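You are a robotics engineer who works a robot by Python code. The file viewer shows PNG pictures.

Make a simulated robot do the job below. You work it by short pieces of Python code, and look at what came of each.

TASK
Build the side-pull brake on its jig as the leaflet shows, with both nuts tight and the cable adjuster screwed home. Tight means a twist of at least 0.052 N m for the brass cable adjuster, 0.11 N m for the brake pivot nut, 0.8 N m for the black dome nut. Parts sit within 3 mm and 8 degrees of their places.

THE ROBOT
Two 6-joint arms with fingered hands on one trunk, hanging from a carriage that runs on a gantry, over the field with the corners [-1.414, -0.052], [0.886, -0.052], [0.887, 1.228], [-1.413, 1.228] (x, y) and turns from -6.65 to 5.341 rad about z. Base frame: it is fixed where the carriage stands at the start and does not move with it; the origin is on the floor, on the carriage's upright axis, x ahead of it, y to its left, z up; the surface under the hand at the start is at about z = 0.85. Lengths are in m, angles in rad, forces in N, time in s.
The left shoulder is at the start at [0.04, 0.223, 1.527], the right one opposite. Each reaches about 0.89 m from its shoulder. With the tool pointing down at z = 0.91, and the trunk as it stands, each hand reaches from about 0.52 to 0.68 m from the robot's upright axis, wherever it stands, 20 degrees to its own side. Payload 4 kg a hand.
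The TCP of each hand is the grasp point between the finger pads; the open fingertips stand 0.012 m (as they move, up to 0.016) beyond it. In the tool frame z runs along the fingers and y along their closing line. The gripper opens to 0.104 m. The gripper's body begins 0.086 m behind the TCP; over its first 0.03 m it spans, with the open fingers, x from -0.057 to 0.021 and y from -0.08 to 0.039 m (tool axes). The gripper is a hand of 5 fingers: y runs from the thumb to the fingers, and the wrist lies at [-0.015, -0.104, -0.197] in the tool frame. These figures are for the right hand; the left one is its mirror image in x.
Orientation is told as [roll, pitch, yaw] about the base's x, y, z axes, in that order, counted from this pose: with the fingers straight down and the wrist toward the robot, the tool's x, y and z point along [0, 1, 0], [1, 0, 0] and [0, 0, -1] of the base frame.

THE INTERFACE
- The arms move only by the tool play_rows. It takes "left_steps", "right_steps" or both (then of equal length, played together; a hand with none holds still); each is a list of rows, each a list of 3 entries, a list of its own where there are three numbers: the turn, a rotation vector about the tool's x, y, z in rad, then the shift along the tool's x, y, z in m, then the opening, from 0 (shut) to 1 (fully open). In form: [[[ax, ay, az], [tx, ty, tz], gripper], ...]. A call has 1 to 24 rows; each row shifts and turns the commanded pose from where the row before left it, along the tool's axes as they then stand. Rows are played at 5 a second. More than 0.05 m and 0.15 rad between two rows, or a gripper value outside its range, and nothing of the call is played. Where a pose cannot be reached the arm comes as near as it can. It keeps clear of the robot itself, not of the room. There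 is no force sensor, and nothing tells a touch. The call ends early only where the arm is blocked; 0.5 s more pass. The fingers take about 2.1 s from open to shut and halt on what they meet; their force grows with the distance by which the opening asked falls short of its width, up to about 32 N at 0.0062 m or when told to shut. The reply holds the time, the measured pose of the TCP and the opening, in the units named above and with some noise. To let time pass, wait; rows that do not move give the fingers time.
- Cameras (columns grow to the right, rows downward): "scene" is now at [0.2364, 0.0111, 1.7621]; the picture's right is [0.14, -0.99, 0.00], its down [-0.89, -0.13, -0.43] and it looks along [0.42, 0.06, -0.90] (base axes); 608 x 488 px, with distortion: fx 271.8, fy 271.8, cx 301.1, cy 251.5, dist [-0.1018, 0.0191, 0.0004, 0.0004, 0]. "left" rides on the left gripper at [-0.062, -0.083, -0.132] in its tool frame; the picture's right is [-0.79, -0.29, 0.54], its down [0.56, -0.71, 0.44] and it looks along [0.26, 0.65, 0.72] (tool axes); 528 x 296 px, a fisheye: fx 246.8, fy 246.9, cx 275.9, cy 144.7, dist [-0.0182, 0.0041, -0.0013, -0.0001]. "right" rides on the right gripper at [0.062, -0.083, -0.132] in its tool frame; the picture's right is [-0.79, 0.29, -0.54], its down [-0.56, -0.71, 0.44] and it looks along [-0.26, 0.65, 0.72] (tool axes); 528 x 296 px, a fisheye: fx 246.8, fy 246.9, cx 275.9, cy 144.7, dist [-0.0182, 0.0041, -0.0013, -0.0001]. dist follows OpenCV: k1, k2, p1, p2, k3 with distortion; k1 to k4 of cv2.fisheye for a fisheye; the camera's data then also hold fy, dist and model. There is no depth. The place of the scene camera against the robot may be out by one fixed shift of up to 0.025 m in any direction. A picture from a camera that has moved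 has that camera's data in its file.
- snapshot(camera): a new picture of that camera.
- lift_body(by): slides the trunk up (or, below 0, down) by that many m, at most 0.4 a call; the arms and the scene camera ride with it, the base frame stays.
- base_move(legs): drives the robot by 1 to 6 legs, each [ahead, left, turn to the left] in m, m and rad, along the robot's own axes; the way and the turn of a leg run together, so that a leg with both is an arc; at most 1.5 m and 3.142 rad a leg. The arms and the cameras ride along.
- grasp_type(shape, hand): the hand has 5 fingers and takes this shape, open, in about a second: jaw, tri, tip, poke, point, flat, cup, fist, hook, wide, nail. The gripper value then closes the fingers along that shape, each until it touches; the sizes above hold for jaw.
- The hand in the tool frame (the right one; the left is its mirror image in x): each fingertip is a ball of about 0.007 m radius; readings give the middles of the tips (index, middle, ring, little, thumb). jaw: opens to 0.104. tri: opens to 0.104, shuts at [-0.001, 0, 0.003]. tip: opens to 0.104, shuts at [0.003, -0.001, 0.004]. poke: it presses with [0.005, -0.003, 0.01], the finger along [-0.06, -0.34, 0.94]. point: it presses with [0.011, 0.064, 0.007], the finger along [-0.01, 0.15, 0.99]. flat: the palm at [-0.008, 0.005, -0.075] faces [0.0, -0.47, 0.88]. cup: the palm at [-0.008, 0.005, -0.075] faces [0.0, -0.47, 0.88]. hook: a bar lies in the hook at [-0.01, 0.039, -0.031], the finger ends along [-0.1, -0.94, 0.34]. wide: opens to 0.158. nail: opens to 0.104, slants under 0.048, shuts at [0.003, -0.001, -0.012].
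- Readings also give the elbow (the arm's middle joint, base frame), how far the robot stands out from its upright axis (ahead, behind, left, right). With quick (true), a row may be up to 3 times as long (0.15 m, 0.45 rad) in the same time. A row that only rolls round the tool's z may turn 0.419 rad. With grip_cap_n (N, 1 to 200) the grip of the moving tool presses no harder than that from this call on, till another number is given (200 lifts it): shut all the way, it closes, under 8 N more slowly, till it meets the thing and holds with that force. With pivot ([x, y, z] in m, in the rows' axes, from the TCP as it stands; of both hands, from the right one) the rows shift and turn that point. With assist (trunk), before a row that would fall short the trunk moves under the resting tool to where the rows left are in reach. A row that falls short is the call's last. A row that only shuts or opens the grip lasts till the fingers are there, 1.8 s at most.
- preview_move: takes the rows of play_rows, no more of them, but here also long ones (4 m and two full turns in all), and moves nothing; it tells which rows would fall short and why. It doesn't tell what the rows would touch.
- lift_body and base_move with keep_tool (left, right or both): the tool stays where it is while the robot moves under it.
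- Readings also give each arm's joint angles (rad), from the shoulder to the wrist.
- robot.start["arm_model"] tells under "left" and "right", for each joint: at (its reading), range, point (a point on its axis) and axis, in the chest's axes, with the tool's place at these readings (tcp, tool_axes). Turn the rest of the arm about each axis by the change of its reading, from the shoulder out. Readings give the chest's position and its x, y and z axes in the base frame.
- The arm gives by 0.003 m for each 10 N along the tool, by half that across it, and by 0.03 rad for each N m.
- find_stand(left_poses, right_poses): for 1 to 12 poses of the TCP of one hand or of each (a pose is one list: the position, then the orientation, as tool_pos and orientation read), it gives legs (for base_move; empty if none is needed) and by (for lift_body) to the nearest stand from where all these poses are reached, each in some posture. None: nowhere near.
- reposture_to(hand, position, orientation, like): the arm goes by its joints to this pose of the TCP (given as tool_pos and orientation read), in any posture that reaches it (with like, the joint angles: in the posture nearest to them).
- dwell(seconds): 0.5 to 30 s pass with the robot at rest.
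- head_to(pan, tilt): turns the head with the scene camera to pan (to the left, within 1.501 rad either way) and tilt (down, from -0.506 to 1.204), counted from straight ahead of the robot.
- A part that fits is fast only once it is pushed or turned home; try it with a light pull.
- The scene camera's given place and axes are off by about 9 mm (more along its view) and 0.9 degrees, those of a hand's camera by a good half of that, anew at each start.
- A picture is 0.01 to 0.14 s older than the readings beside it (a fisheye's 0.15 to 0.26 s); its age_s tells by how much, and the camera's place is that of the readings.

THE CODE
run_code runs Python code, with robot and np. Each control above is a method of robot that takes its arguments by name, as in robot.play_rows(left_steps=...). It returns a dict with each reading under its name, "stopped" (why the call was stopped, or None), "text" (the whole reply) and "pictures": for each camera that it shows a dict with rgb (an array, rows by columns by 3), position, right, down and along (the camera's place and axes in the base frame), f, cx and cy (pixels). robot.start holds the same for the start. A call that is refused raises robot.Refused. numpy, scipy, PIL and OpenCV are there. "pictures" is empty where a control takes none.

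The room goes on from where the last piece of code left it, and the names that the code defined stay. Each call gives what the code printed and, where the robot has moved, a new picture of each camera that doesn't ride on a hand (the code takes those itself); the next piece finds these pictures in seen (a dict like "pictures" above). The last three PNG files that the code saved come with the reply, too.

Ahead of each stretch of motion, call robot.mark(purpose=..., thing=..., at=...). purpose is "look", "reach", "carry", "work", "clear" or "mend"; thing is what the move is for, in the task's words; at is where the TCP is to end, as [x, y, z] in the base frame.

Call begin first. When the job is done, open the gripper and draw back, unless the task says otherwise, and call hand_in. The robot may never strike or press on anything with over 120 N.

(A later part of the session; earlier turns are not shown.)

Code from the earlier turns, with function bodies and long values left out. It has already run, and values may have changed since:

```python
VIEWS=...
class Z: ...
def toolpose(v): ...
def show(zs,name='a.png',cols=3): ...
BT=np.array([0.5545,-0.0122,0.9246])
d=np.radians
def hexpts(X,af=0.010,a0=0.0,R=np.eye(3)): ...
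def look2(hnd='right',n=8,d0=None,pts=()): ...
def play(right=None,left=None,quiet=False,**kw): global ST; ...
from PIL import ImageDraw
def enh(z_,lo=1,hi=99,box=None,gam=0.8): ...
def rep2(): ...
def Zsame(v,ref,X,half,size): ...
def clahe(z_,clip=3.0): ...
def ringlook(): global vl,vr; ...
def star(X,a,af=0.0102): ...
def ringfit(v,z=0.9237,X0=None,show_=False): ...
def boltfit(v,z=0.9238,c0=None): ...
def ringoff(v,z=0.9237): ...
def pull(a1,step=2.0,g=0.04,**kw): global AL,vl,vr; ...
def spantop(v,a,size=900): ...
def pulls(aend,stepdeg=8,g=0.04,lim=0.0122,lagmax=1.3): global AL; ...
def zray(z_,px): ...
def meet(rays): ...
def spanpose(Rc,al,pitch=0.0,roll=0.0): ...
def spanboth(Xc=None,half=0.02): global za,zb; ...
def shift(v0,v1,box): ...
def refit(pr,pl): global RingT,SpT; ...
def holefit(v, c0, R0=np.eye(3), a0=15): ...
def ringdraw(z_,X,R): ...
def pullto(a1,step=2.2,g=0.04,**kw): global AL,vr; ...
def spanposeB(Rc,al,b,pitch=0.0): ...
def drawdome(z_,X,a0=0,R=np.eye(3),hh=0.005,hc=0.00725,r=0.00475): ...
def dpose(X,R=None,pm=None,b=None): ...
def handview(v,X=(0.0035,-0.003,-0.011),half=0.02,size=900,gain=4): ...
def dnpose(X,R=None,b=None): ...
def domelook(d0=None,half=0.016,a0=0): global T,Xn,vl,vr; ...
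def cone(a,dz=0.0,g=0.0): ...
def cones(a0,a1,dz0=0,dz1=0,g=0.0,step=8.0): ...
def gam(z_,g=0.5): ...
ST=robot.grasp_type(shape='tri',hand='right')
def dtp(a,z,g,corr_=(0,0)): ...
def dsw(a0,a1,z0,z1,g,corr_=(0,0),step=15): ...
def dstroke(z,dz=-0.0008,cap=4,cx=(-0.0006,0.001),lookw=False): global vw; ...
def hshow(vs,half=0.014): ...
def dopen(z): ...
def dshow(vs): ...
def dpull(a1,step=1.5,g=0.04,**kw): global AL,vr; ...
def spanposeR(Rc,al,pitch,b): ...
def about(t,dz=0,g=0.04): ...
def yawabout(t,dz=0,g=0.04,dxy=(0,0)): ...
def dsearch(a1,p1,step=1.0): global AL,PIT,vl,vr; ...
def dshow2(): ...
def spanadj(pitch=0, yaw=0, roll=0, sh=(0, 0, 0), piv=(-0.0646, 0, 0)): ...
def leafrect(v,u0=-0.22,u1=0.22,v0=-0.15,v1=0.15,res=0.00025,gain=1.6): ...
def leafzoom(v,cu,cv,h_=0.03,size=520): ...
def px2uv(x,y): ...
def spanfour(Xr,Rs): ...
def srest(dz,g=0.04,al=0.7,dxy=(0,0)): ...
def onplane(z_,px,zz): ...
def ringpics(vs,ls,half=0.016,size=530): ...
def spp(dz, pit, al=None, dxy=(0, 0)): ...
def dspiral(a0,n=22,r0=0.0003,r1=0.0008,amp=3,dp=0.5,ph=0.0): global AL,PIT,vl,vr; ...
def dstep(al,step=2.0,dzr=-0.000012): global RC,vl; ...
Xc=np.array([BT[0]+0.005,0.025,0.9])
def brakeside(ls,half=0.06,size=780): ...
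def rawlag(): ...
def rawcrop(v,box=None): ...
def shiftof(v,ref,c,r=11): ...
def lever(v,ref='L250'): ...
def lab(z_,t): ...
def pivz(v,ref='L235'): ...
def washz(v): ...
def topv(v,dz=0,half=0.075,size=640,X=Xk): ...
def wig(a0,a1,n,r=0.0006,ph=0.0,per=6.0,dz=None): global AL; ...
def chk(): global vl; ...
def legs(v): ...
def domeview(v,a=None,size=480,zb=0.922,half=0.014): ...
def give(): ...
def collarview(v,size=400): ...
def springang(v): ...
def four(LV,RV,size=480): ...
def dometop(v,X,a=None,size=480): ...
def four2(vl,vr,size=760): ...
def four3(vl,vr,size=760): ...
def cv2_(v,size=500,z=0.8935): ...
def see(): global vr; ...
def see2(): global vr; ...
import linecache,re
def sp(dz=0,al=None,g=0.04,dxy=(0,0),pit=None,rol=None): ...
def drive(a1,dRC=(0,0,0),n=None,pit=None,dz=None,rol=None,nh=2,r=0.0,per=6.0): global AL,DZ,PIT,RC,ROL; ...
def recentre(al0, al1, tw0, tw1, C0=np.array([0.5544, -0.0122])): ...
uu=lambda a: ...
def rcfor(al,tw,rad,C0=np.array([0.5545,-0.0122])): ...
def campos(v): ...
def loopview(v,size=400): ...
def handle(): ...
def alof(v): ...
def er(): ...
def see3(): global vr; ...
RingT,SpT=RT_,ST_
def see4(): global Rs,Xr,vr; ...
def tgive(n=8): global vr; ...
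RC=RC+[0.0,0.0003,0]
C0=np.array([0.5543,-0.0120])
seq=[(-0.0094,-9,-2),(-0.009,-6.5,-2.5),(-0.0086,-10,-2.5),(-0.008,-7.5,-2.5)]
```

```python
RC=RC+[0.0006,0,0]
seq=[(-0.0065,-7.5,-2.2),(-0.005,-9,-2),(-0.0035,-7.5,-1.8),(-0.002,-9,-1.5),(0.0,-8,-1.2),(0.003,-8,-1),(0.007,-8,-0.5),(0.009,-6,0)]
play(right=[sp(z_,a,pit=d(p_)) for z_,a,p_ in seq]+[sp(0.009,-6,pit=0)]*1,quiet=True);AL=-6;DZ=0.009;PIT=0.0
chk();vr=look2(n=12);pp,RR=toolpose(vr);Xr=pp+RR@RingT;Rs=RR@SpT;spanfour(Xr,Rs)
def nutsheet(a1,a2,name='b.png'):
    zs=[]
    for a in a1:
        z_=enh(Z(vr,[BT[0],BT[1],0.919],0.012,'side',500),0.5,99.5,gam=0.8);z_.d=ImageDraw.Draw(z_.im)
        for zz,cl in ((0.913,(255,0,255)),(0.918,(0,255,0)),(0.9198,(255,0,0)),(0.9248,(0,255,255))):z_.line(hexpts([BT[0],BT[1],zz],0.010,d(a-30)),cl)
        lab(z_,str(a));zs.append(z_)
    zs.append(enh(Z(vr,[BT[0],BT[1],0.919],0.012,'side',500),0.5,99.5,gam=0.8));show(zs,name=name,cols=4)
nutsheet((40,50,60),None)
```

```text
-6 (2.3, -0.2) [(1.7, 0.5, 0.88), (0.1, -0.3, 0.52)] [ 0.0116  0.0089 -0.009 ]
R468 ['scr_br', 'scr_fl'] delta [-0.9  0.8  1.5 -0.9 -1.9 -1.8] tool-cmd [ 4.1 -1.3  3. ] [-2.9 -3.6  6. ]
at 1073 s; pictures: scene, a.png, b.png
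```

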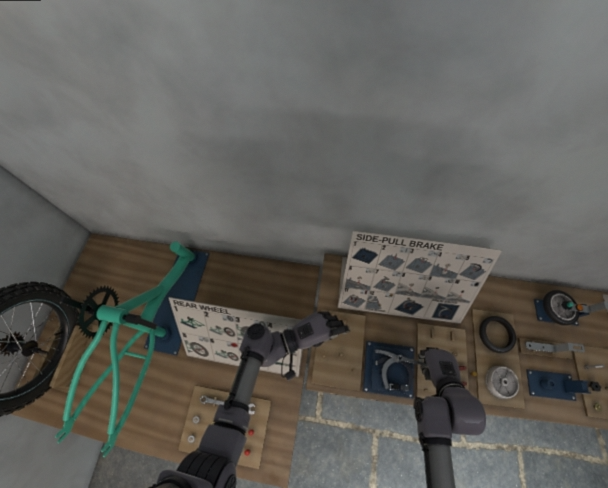

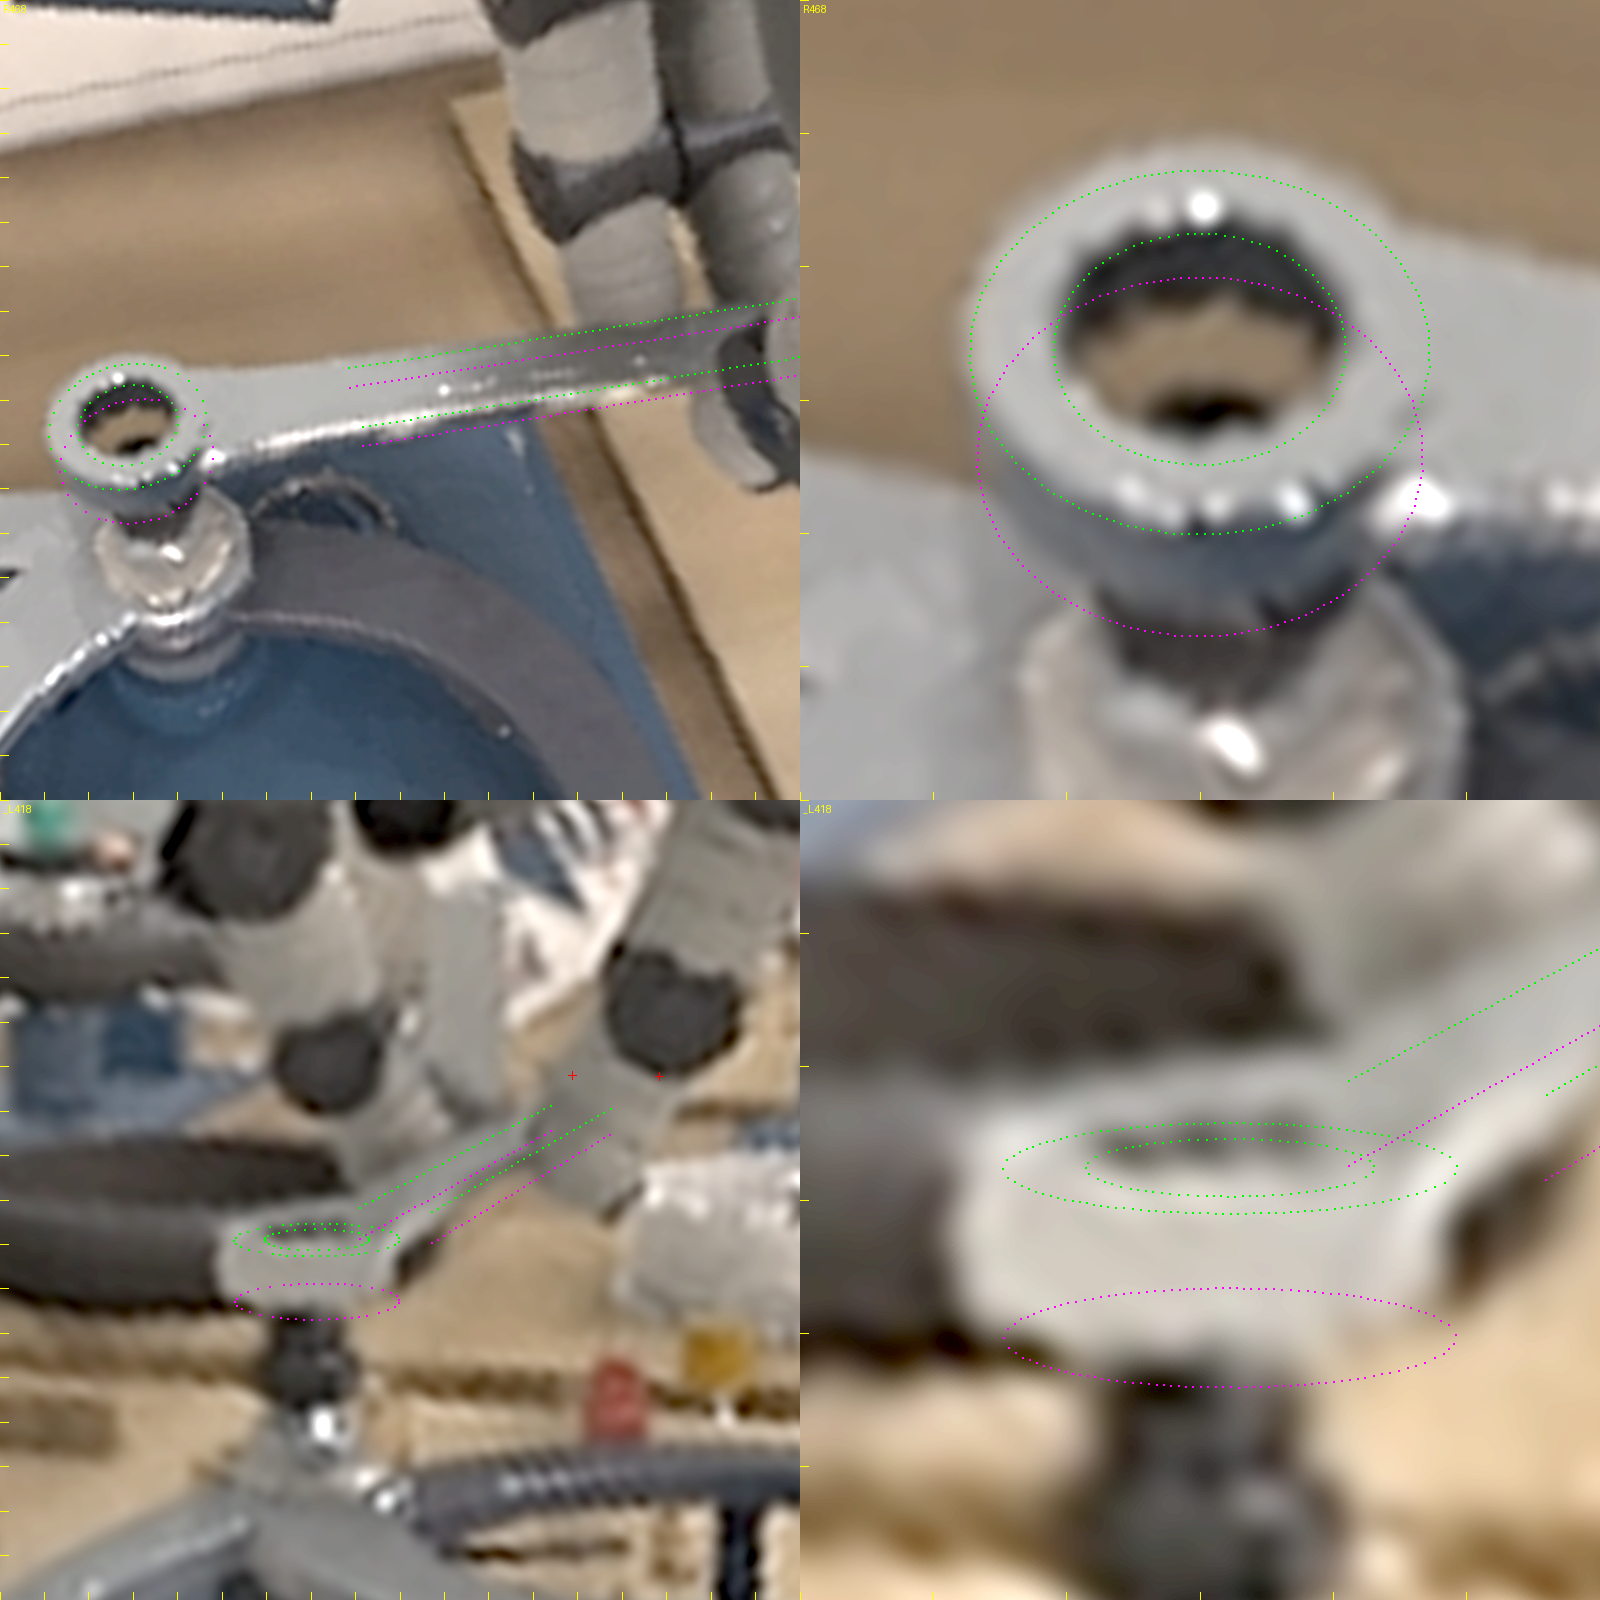

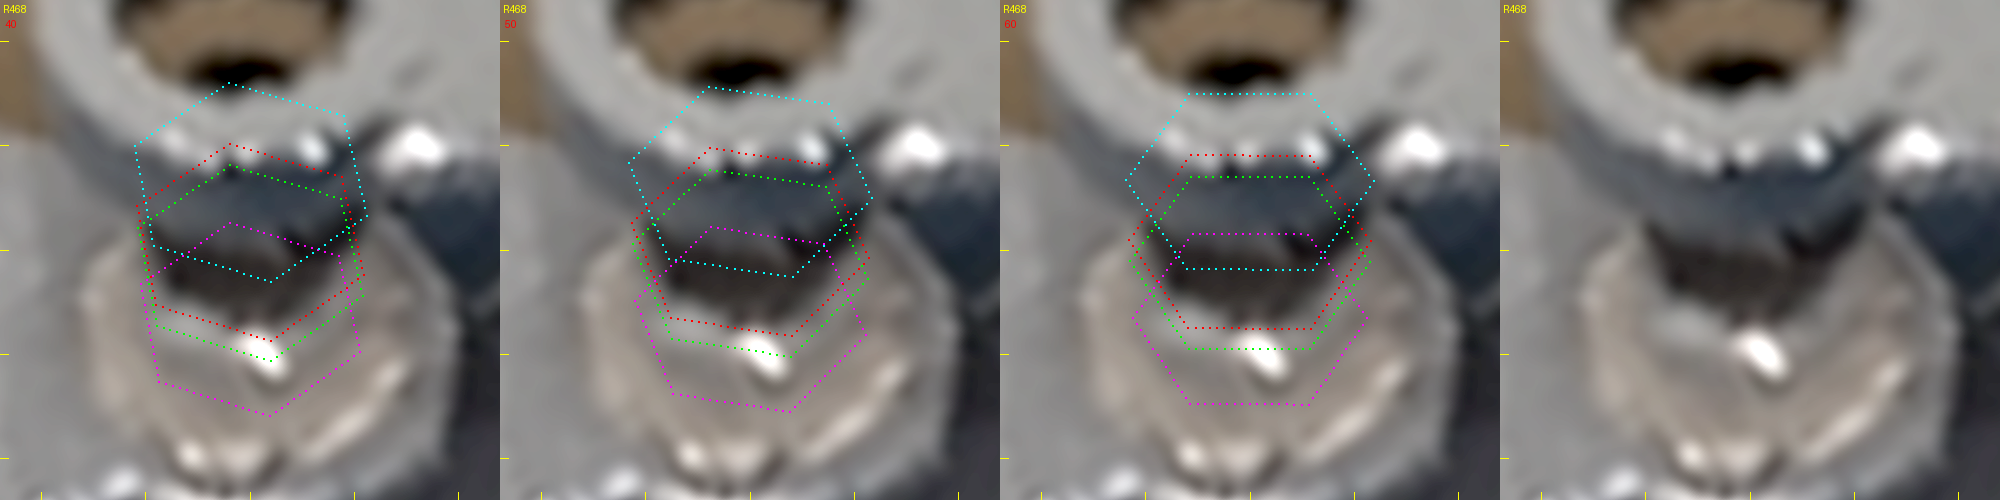

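```python
for i in range(150,215):
    v='R%d'%i
    if v not in VIEWS:continue
    p=VIEWS[v][1];a=alof(v);pp,RR=toolpose(v)
    if np.linalg.norm(pp[:2]-BT[:2])<0.04 or np.linalg.norm(pp[:2]-BT[:2])>0.09:continue
    e=(pp-p['cmd'][0])*1000;t=np.array([-np.sin(d(a)),np.cos(d(a))]);u=np.array([np.cos(d(a)),np.sin(d(a))])
    em=(np.array(p['meas'][0])-p['cmd'][0])*1000
    tp_=np.array(p['tips'])[[0,1,4],1]*1000
    print(v,'al %.0f z %.4f t %.1f (%.1f) r %.1f z %.1f'%(a,pp[2],e[:2]@t,em[:2]@t,e[:2]@u,e[2]),tp_.round(1))
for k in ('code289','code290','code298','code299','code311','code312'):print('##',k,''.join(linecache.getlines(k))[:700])
```

```text
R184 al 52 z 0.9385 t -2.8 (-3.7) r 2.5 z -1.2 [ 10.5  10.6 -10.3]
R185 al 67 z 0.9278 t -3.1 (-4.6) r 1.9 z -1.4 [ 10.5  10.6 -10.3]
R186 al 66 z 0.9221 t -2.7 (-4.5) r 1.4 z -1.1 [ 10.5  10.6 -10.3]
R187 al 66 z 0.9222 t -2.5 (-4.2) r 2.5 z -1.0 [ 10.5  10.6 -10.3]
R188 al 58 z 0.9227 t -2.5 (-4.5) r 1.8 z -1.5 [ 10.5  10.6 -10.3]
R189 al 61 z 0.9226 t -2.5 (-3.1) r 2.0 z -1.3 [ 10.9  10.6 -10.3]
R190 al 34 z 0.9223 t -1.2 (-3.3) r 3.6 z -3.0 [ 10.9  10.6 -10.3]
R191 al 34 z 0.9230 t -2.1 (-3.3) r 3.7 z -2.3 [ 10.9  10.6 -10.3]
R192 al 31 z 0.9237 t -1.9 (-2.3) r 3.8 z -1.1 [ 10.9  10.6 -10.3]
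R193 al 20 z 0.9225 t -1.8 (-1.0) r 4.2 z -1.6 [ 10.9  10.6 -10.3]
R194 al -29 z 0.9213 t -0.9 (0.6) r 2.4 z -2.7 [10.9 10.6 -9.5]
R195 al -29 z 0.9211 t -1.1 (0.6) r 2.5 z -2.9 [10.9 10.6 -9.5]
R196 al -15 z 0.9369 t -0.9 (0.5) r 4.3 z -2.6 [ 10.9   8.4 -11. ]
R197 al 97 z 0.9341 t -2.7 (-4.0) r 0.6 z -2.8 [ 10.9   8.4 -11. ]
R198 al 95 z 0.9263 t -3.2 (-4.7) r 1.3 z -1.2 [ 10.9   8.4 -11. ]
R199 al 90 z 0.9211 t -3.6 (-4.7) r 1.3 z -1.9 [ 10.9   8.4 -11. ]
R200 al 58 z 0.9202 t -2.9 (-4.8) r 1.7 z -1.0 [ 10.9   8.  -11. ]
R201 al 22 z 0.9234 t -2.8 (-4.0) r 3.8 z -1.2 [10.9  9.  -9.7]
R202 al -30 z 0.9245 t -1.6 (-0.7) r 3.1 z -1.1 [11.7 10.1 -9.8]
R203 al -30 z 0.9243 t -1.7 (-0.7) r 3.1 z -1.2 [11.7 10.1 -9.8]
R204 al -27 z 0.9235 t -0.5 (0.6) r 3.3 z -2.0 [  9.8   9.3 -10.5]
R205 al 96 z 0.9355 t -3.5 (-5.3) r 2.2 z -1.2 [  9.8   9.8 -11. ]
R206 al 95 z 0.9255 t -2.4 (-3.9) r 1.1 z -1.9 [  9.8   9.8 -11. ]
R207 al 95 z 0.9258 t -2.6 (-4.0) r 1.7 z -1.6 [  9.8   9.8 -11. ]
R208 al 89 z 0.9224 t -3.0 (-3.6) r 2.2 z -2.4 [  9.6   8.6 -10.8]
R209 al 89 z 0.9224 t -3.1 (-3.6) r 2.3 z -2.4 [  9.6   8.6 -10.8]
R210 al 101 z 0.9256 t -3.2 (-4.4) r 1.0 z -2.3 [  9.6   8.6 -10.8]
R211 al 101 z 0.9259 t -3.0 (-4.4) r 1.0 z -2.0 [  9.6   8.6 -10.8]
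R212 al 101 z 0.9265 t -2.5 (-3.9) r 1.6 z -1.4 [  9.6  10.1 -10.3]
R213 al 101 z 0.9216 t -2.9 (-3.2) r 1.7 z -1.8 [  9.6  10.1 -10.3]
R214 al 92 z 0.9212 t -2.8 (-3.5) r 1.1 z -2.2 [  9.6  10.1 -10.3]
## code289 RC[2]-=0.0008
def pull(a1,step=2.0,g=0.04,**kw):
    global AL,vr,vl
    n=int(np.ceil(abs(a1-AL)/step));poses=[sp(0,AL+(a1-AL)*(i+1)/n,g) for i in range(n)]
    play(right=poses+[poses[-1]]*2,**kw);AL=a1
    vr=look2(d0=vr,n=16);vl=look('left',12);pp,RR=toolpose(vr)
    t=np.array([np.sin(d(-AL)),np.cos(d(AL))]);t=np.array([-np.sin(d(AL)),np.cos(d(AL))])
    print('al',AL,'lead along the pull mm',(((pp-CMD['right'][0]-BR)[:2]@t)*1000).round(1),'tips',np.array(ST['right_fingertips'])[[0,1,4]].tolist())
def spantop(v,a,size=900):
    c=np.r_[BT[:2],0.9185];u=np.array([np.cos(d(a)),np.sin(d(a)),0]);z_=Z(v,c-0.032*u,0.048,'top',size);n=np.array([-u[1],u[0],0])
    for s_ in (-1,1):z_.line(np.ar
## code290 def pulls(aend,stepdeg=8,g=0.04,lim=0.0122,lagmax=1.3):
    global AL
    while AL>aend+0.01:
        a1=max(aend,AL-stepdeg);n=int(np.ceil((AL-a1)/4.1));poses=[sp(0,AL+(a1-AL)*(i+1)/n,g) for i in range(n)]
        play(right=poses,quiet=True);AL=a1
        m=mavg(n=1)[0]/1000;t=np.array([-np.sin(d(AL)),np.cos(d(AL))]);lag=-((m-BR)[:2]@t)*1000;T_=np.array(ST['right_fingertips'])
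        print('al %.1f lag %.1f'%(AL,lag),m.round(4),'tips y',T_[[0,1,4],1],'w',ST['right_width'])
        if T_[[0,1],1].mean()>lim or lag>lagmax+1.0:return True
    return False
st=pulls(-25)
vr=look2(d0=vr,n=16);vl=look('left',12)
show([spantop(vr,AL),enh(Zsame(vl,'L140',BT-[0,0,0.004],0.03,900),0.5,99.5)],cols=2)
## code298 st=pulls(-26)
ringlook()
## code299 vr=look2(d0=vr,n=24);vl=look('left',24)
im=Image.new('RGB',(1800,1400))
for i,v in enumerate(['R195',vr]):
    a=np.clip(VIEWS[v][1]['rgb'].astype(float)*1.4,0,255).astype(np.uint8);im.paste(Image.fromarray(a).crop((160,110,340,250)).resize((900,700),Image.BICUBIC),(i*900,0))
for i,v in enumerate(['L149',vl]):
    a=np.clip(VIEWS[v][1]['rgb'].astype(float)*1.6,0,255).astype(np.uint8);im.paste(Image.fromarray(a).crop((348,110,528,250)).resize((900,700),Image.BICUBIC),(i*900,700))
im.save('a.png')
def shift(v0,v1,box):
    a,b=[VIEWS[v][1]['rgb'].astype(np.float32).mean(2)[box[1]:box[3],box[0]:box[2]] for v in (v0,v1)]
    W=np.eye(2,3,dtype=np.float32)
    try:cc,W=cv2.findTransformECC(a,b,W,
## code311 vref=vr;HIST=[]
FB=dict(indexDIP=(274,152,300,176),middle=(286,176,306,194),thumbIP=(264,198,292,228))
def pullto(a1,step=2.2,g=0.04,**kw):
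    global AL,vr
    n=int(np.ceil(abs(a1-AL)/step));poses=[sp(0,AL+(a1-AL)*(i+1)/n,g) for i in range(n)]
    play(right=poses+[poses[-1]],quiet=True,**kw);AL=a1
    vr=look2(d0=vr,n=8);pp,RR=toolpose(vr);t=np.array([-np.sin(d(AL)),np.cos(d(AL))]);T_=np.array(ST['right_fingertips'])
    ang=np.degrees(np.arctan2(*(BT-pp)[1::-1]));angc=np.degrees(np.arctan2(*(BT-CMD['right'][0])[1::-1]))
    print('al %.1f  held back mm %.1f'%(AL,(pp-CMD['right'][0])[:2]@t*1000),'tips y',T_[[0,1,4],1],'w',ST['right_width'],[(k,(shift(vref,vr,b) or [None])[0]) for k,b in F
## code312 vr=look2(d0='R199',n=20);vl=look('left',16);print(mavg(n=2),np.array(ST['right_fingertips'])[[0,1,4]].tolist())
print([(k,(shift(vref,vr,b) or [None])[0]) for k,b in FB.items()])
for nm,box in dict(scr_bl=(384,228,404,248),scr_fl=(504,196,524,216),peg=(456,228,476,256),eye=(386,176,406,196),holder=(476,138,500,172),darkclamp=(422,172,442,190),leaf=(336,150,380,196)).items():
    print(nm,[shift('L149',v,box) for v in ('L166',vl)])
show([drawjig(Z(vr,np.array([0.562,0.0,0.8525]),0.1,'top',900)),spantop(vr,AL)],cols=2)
at 1073 s; pictures: none, as the robot has not moved
```

```python
for i in list(range(214,222))+list(range(255,368)):
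    v='R%d'%i
    if v not in VIEWS:continue
    p=VIEWS[v][1];a=alof(v);pp,RR=toolpose(v)
    if np.linalg.norm(pp[:2]-BT[:2])<0.04 or np.linalg.norm(pp[:2]-BT[:2])>0.09:continue
    e=(pp-p['cmd'][0])*1000;t=np.array([-np.sin(d(a)),np.cos(d(a))]);u=np.array([np.cos(d(a)),np.sin(d(a))])
    em=(np.array(p['meas'][0])-p['cmd'][0])*1000
    tp_=np.array(p['tips'])[[0,1,4],1]*1000
    print(v,'al %.0f z %.4f t %.1f (%.1f) r %.1f z %.1f'%(a,pp[2],e[:2]@t,em[:2]@t,e[:2]@u,e[2]),tp_.round(1))
```

```text
R214 al 92 z 0.9212 t -2.8 (-3.5) r 1.1 z -2.2 [  9.6  10.1 -10.3]
R215 al 88 z 0.9208 t -4.1 (-4.0) r 2.6 z -2.6 [  9.6  10.1 -10.3]
R216 al 84 z 0.9211 t -4.9 (-4.9) r 2.8 z -2.3 [11.4 11.3 -9.8]
R217 al 84 z 0.9210 t -4.7 (-4.9) r 2.6 z -2.4 [11.4 11.3 -9.8]
R218 al 89 z 0.9392 t -3.0 (-4.2) r 1.1 z -2.2 [  9.3   9.4 -10.3]
R255 al 48 z 0.9279 t -3.1 (-4.2) r 4.2 z 0.2 [ 9.7  9.9 -9.8]
R256 al 44 z 0.9279 t -3.1 (-4.1) r 4.5 z 0.1 [  9.7   9.  -10.3]
R257 al 40 z 0.9271 t -4.0 (-3.1) r 4.1 z -0.7 [  9.7   9.6 -10.3]
R258 al 36 z 0.9272 t -4.1 (-3.2) r 4.9 z -0.7 [  9.7   9.6 -10.3]
R259 al 32 z 0.9281 t -4.5 (-4.3) r 4.9 z 0.2 [ 9.7  9.6 -9.9]
R260 al 28 z 0.9294 t -4.1 (-4.9) r 6.0 z 1.5 [ 9.7  9.6 -9.4]
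R261 al 24 z 0.9299 t -4.3 (-4.9) r 6.3 z 1.9 [10.2  9.6 -9.4]
R262 al 20 z 0.9301 t -4.5 (-6.2) r 6.7 z 2.1 [10.2 11.6 -9.4]
R263 al 16 z 0.9299 t -5.5 (-5.4) r 7.4 z 1.9 [10.2 11.6 -9.4]
R264 al 12 z 0.9302 t -4.3 (-5.0) r 6.9 z 2.1 [10.2 11.6 -8.4]
R265 al 8 z 0.9293 t -4.4 (-4.8) r 6.8 z 1.1 [10.2 11.6 -8.4]
R266 al 4 z 0.9294 t -3.7 (-3.7) r 6.2 z 1.2 [10.2 11.6 -8.4]
R267 al -2 z 0.9299 t -0.8 (-1.7) r 3.8 z 1.5 [ 9.7  9.8 -9.6]
R268 al -8 z 0.9291 t -0.8 (-0.8) r 5.3 z 0.6 [ 9.7  9.8 -9.6]
R269 al -14 z 0.9295 t -1.0 (-0.4) r 5.4 z 0.9 [ 9.7  9.8 -9.6]
R270 al -20 z 0.9292 t -0.8 (0.0) r 5.5 z 0.5 [ 9.7  9.8 -9.6]
R271 al -26 z 0.9296 t 0.5 (0.9) r 3.9 z 0.8 [ 9.7  9.8 -9.6]
R272 al 36 z 0.9446 t -5.4 (-5.4) r 4.3 z 0.7 [  9.2   8.6 -10.4]
R273 al -13 z 0.9397 t -0.4 (-0.8) r 5.5 z 1.5 [ 18.2  19.1 -18.8]
R274 al -10 z 0.9126 t -1.2 (-0.3) r 4.5 z 0.8 [ 16.3  15.6 -16.6]
R275 al -10 z 0.9129 t -1.3 (-0.1) r 4.7 z 0.5 [ 7.9  6.  -3.9]
R276 al -10 z 0.9267 t -0.8 (-0.9) r 4.9 z 0.8 [ 6.8  7.4 -9.2]
R277 al -10 z 0.9166 t -1.8 (0.9) r 4.7 z 1.6 [ 14.9  14.4 -16.8]
R278 al -10 z 0.9166 t -1.3 (0.7) r 4.7 z 1.6 [ 10.   10.2 -10. ]
R279 al -10 z 0.9316 t -0.3 (-0.8) r 4.3 z 1.6 [ 10.   10.2 -10. ]
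R280 al -13 z 0.9346 t -0.7 (-0.2) r 4.5 z 0.1 [ 10.   10.2 -10. ]
R281 al -7 z 0.9545 t -0.1 (0.8) r 5.1 z 0.5 [ 10.    9.6 -10. ]
R282 al 48 z 0.9417 t -3.4 (-4.1) r 3.8 z 1.1 [ 10.    9.5 -10. ]
R283 al 48 z 0.9417 t -3.4 (-4.1) r 3.8 z 1.1 [ 10.    9.5 -10. ]
R284 al 48 z 0.9334 t -3.6 (-4.4) r 3.4 z 0.9 [ 10.    9.6 -10.6]
R285 al 45 z 0.9338 t -4.1 (-4.4) r 2.9 z 1.2 [ 10.    9.6 -10.6]
R286 al 42 z 0.9343 t -3.3 (-3.1) r 3.4 z 1.6 [ 10.    9.6 -10.6]
R287 al 39 z 0.9339 t -4.1 (-4.3) r 2.7 z 1.2 [ 10.    9.6 -10.6]
R288 al 36 z 0.9347 t -3.2 (-5.3) r 2.7 z 2.0 [ 10.    9.6 -10.6]
R289 al 33 z 0.9338 t -3.2 (-2.5) r 4.1 z 1.1 [ 10.    9.6 -10.6]
R290 al 30 z 0.9340 t -2.3 (-2.7) r 4.1 z 1.3 [ 10.    9.6 -10.6]
R291 al 27 z 0.9345 t -3.1 (-3.2) r 3.1 z 1.8 [ 10.    9.6 -10.6]
R292 al 24 z 0.9355 t -2.1 (-3.0) r 4.6 z 2.8 [ 10.    8.7 -11.3]
R293 al 24 z 0.9355 t -2.1 (-3.0) r 4.6 z 2.8 [ 10.    8.7 -11.3]
R294 al 22 z 0.9346 t -2.7 (-2.6) r 4.2 z 1.9 [ 10.    8.7 -11.4]
R295 al 19 z 0.9347 t -1.5 (-1.7) r 4.2 z 2.0 [ 10.    8.7 -11.4]
R296 al 17 z 0.9337 t -2.4 (-2.8) r 4.1 z 1.0 [ 10.    8.7 -10.9]
R297 al 19 z 0.9336 t -2.1 (-1.2) r 4.5 z 0.9 [ 10.    8.7 -10.9]
R298 al 22 z 0.9340 t -2.0 (-2.5) r 4.7 z 1.3 [ 10.    8.7 -10.9]
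R299 al 22 z 0.9619 t -2.0 (-2.0) r 4.0 z 1.2 [  9.2   8.7 -10.3]
R305 al 84 z 0.9475 t -3.5 (-5.0) r 1.6 z 2.7 [ 10.9  10.2 -10.4]
R306 al 87 z 0.9372 t -3.6 (-4.9) r 1.1 z 2.7 [ 10.7   8.5 -10. ]
R307 al 87 z 0.9364 t -3.4 (-4.6) r 2.4 z 1.8 [ 10.7   8.5 -10. ]
R308 al 87 z 0.9347 t -3.0 (-4.4) r 1.6 z 1.1 [12.3  8.5 -9.4]
R309 al 87 z 0.9339 t -3.0 (-5.1) r 1.4 z 1.8 [12.   8.5 -9.4]
R310 al 93 z 0.9334 t -3.4 (-4.7) r 1.4 z 1.3 [12.   8.5 -9.4]
R311 al 84 z 0.9327 t -3.5 (-4.5) r 1.9 z 0.6 [11.8  8.5 -9.4]
R312 al 65 z 0.9347 t -3.5 (-3.9) r 3.5 z 2.5 [12.1  8.5 -9.4]
R313 al 57 z 0.9348 t -3.5 (-4.6) r 3.8 z 2.4 [10.5  9.1 -9.4]
R314 al 51 z 0.9347 t -2.4 (-3.6) r 4.1 z 2.3 [10.5  9.1 -9.4]
R315 al 57 z 0.9345 t -2.4 (-3.4) r 3.8 z 2.2 [12.4  9.5 -9.4]
R316 al 57 z 0.9338 t -3.3 (-4.3) r 3.3 z 1.5 [12.4  9.5 -9.4]
R317 al 57 z 0.9335 t -2.5 (-3.8) r 3.5 z 2.5 [12.4  9.5 -9.4]
R318 al 57 z 0.9323 t -2.8 (-3.8) r 3.9 z 2.0 [12.4  9.5 -9.4]
R319 al 57 z 0.9323 t -2.8 (-3.8) r 3.9 z 2.0 [12.4  9.5 -9.4]
R320 al 51 z 0.9330 t -3.0 (-3.2) r 4.0 z 2.7 [11.   8.2 -9.4]
R321 al 45 z 0.9322 t -3.9 (-4.6) r 4.0 z 2.0 [11.   8.5 -9.4]
R322 al 39 z 0.9320 t -2.9 (-4.6) r 4.8 z 1.7 [11.   8.5 -9.4]
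R323 al 29 z 0.9321 t -4.3 (-3.9) r 5.2 z 1.9 [12.4 10.  -9.4]
R324 al 19 z 0.9318 t -4.0 (-3.2) r 5.9 z 1.6 [12.   9.5 -8. ]
R325 al 9 z 0.9324 t -3.3 (-3.0) r 6.6 z 2.1 [12.   9.5 -8. ]
R326 al -1 z 0.9325 t -0.7 (-0.7) r 5.1 z 2.2 [11.8  8.7 -9.2]
R327 al -1 z 0.9362 t -0.7 (0.4) r 6.3 z 1.3 [ 11.8   8.3 -10.6]
R328 al -8 z 0.9327 t 0.4 (0.8) r 4.5 z 1.7 [ 11.8   9.1 -10.1]
R329 al -8 z 0.9322 t 0.5 (0.3) r 3.5 z 1.2 [ 11.8   9.1 -10.1]
R330 al -8 z 0.9322 t -0.1 (-0.7) r 3.2 z 1.2 [ 11.8   9.5 -10. ]
R331 al -8 z 0.9322 t -0.1 (-0.7) r 3.2 z 1.2 [ 11.8   9.5 -10. ]
R332 al -12 z 0.9323 t 0.7 (-0.1) r 3.2 z 1.3 [11.8  9.5 -8.4]
R333 al -16 z 0.9326 t 0.2 (0.5) r 3.5 z 1.7 [11.8  9.5 -8.4]
R334 al -20 z 0.9322 t 1.3 (1.4) r 2.6 z 1.4 [11.8  9.  -8.4]
R335 al -24 z 0.9326 t -0.4 (-0.1) r 2.7 z 1.7 [10.9  9.  -8.4]
R336 al -28 z 0.9331 t 0.2 (1.1) r 2.0 z 2.2 [10.9  9.  -8.4]
R337 al -32 z 0.9331 t -1.4 (0.9) r 2.7 z 2.2 [10.9  9.  -8.4]
R338 al -33 z 0.9331 t -0.9 (0.7) r 3.2 z 2.2 [10.9  9.  -8.4]
R339 al -17 z 0.9338 t 0.1 (1.3) r 3.1 z 3.0 [ 10.9   7.5 -10. ]
R340 al -19 z 0.9331 t 1.4 (1.3) r 3.3 z 2.3 [ 10.9   7.5 -10. ]
R341 al -21 z 0.9330 t 1.5 (1.7) r 2.4 z 2.1 [ 10.9   7.5 -10. ]
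R342 al -23 z 0.9334 t 1.5 (1.9) r 2.2 z 2.6 [ 10.9   7.5 -10. ]
R343 al -25 z 0.9339 t 0.3 (2.2) r 2.8 z 3.0 [ 10.9   8.9 -10. ]
R344 al -27 z 0.9332 t 0.3 (1.7) r 2.9 z 2.3 [ 10.9   8.9 -10. ]
R345 al -29 z 0.9324 t 0.1 (1.4) r 3.4 z 1.5 [ 10.9   8.9 -10. ]
R346 al -32 z 0.9328 t 0.0 (2.3) r 2.7 z 1.8 [10.9  8.9 -9.3]
R347 al -35 z 0.9336 t -0.5 (1.0) r 3.1 z 2.7 [10.9  8.5 -9.3]
R348 al -38 z 0.9335 t -1.2 (0.4) r 3.5 z 2.6 [10.9  8.5 -9.3]
R349 al -41 z 0.9329 t -0.1 (0.1) r 2.8 z 2.0 [10.9  8.5 -9.3]
R350 al -44 z 0.9341 t 0.5 (0.1) r 2.7 z 3.2 [10.9  8.5 -9.3]
R351 al -47 z 0.9329 t -0.6 (-0.3) r 3.2 z 1.9 [11.   9.2 -9.3]
R352 al -44 z 0.9356 t 0.6 (2.2) r 2.7 z 4.7 [11.   9.2 -9.4]
R353 al -42 z 0.9336 t 0.3 (1.5) r 3.5 z 2.6 [11.   9.2 -9.4]
R354 al -40 z 0.9332 t 0.1 (1.5) r 4.0 z 2.3 [11.   9.2 -9.4]
R355 al -37 z 0.9334 t 0.3 (0.8) r 3.6 z 2.5 [11.   9.2 -9.4]
R356 al -34 z 0.9327 t 0.3 (2.2) r 3.4 z 1.8 [11.   8.3 -9.4]
R357 al -36 z 0.9328 t -0.8 (1.3) r 4.5 z 2.3 [11.   9.  -9.4]
R358 al -38 z 0.9326 t -0.3 (1.9) r 3.7 z 2.2 [11.  9. -9.]
R359 al -40 z 0.9339 t -1.2 (-0.1) r 4.2 z 3.5 [11.  9. -9.]
R360 al -42 z 0.9328 t -1.0 (1.6) r 4.1 z 2.4 [11.  9. -9.]
R361 al -34 z 0.9316 t 0.1 (2.1) r 3.6 z 3.0 [ 11.    9.  -10.3]
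R362 al -31 z 0.9311 t 0.6 (1.8) r 4.4 z 2.5 [ 11.    9.  -10.3]
R363 al -28 z 0.9334 t 0.3 (1.1) r 5.2 z 4.8 [ 11.    9.  -10.3]
R364 al -28 z 0.9334 t 0.2 (1.1) r 5.2 z 4.8 [ 11.    9.  -10.3]
R365 al -36 z 0.9347 t 0.2 (2.3) r 4.3 z 3.1 [11.   9.  -9.4]
R366 al -33 z 0.9349 t 0.2 (1.2) r 4.6 z 3.3 [11.   9.  -9.4]
R367 al -32 z 0.9403 t 0.2 (2.1) r 3.5 z 3.6 [11.   9.  -9.4]
at 1073 s; pictures: none, as the robot has not moved
```

```python
def seatring(a,RCn,zs=0.009):
    global AL,RC,DZ,PIT
    a0=AL;n=int(np.ceil(abs(a-a0)/7.0));dR=np.array(RCn)-RC
    poses=[sp(zs,a0+(a-a0)*(i+1)/n,dxy=dR[:2]*(i+1)/n,pit=d(0.5)) for i in range(n)]
    RC=np.array(RCn);PIT=d(0.5);AL=a
    poses+=[sp(z_,a) for z_ in (0.0065,0.004,0.0022,0.0022,0.0022)]
    play(right=poses,quiet=True);DZ=0.0022
seatring(51,[0.5535,-0.0123,0.9209]);see4()
```

```text
51 (2.4, -0.3) [(2.0, 0.6, 0.85), (3.0, 0.1, 0.29)] [ 0.0116  0.0089 -0.009 ]
R469 ['scr_br', 'scr_fr'] delta [ 0.1  0.1  0.1 -0.1 -0.1 -0.9] tool-cmd [4.5 0.1 4. ] [ 0.1 -2.1  4.2]
   t -3.4 r 2.9 z 4.0  handle angle 49.5
   ring [ 0.554  -0.0123  0.9281] up [0.008 0.003 1.   ]
at 1076 s; pictures: scene, a.png
```

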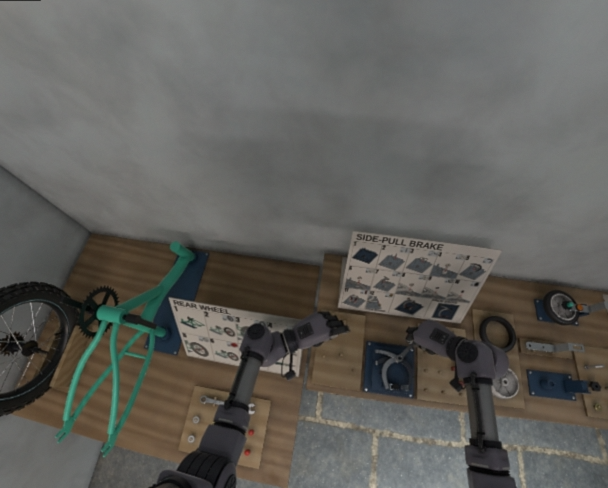

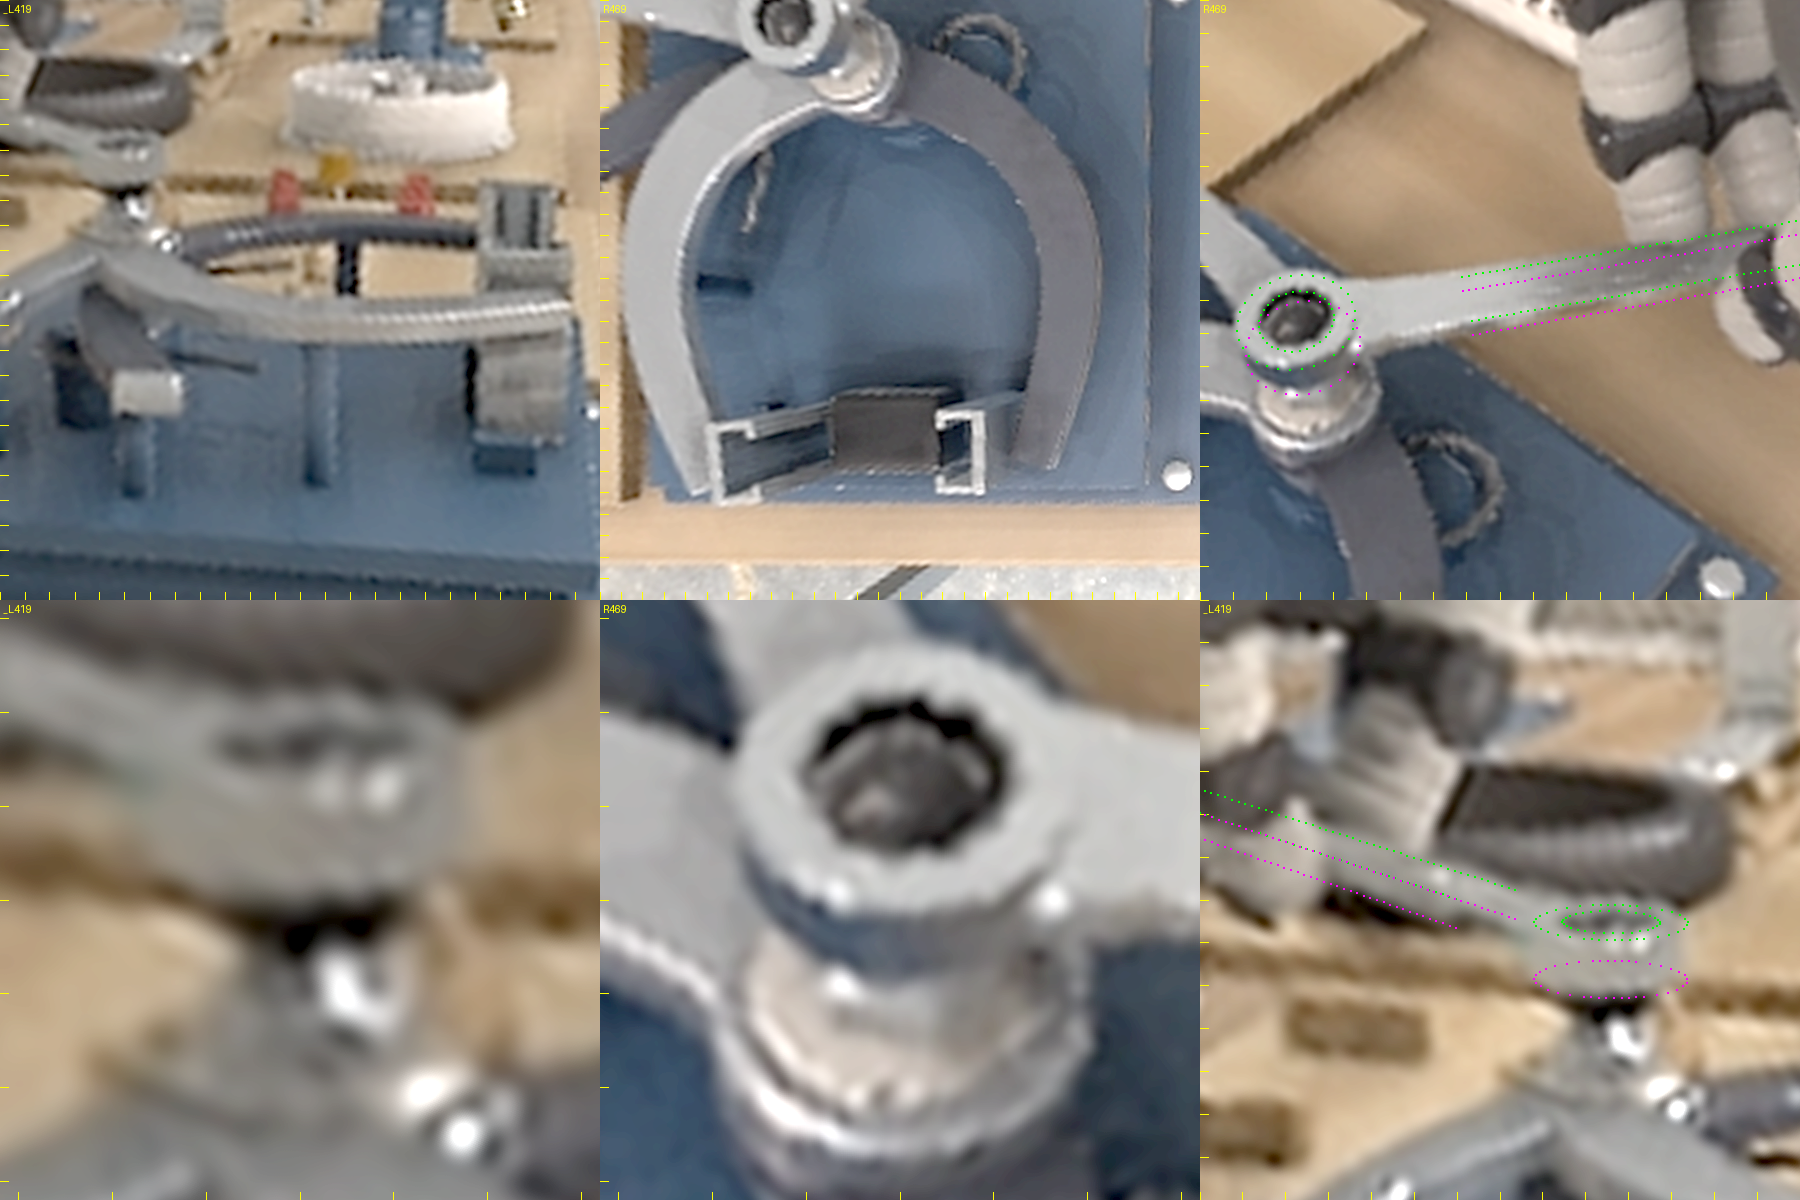

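```python
RC=RC+[0.0002,0.0002,0]
seq=[(0.0016,53.5,1.2),(0.0006,51,1.8),(-0.0006,53.5,2),(-0.002,51,2),(-0.0034,52.5,2),(-0.0046,49.5,2),(-0.0056,52,2),(-0.0066,49,2),(-0.0076,51.5,2)]
play(right=[sp(z_,a,pit=d(p_)) for z_,a,p_ in seq]+[sp(-0.0084,50,pit=d(2))]*2,quiet=True);AL=50;DZ=-0.0084;PIT=d(2);see4()
```

```text
50 (2.2, -0.3) [(2.0, 0.6, 0.87), (-0.1, 0.1, 0.97)] [ 0.0107  0.0089 -0.009 ]
R470 ['scr_br', 'scr_fr'] delta [-0.1  0.3  1.3 -0.5 -0.4 -1.3] tool-cmd [ 4.3 -0.6  4.8] [-2.2 -4.7  5.9]
   t -3.7 r 2.3 z 4.8  handle angle 48.9
   ring [ 0.5539 -0.0127  0.9166] up [0.023 0.025 0.999]
at 1078 s; pictures: scene, a.png
```

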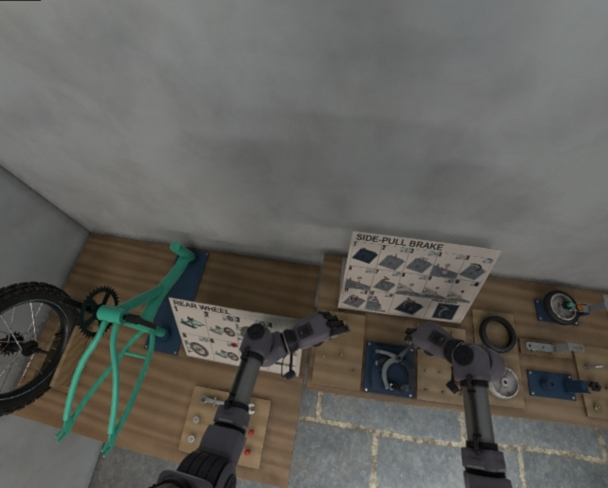

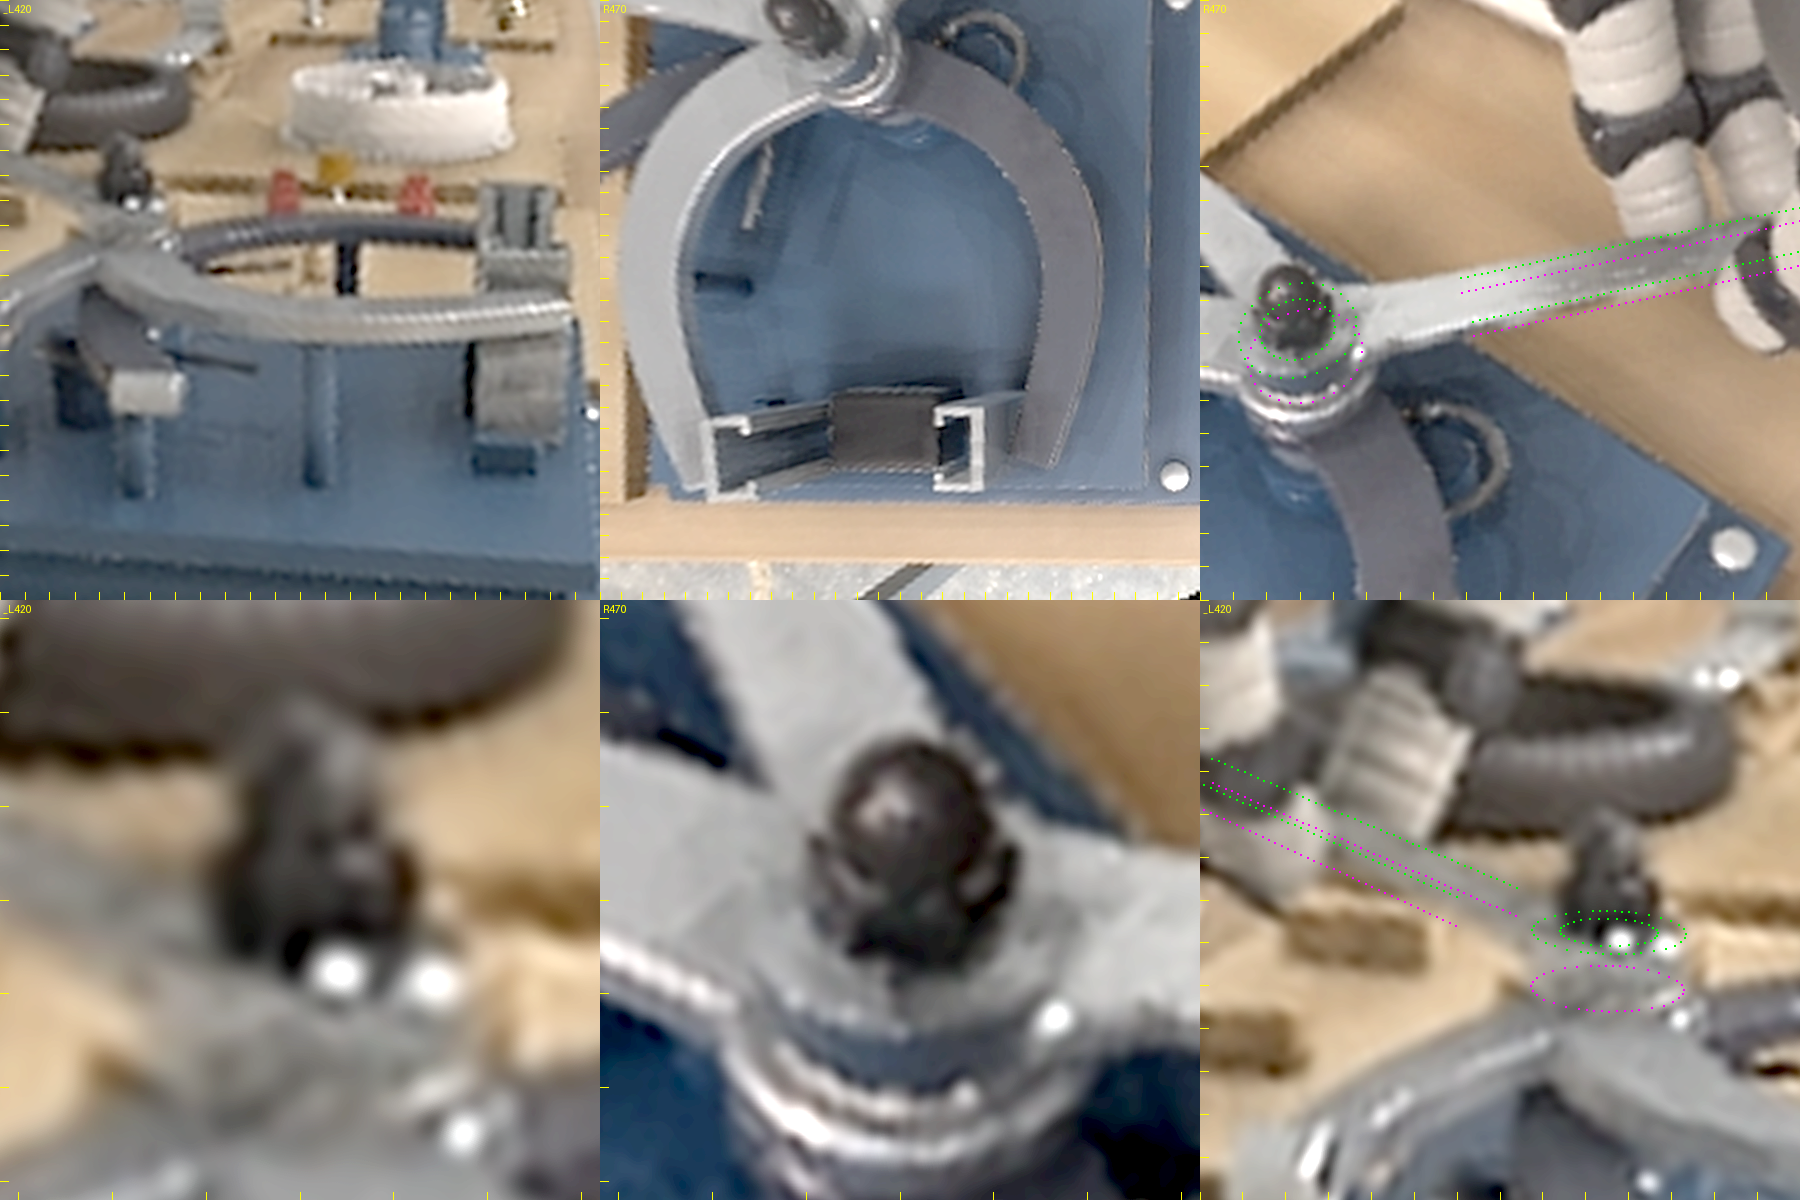

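```python
LV=[];RV=[]
drive(20,(0.0002,0,0),n=8,dz=-0.0098,pit=2);chk();x_=tgive();RV.append(vr)
for a in (12,4,-4,-12,-19,-25,-29):
    if x_>1.3 or np.array(ST['right_fingertips'])[[0,1],1].mean()>0.0112:break
    drive(a,(0,0,0),n=max(2,int(abs(AL-a)/3.5)));chk();x_=tgive();RV.append(vr)
LV=LV[-4:];RV=RV[-4:]
show([gam(Zsame(v,'L140',Xc,0.06,480),0.7) for v in LV]+[domeview(v,None,480,zb=0.9198) for v in RV]+[cv2_(v,480,z=0.8914) for v in RV],cols=max(3,len(LV)))
```

```text
20 (-3.3, -0.3) [(3.0, 0.2, 0.83), (1.6, 4.0, 0.67)] [ 0.0107  0.0091 -0.009 ]
R471 ['scr_br', 'scr_fl'] delta [-0.1  0.2  0.6  0.  -0.1 -0.6] tool-cmd [ 5.7 -2.6  4.5] [-8.8 -6.7  3.4]
   al 20 t -4.4 extra 1.0 r 4.4 z 4.5 [ 0.0107  0.0091 -0.009 ]
12 (-3.5, -0.5) [(3.0, 0.2, 0.81), (0.8, -0.2, 0.49)] [ 0.0117  0.0091 -0.009 ]
R472 ['scr_br', 'scr_fl'] delta [-0.2 -0.1  0.9  0.8 -0.5 -1.1] tool-cmd [ 5.9 -3.6  4.4] [-12.5  -4.9   8.7]
   al 12 t -4.7 extra 1.8 r 5.0 z 4.4 [ 0.0117  0.0091 -0.009 ]
at 1081 s; pictures: scene, a.png
```

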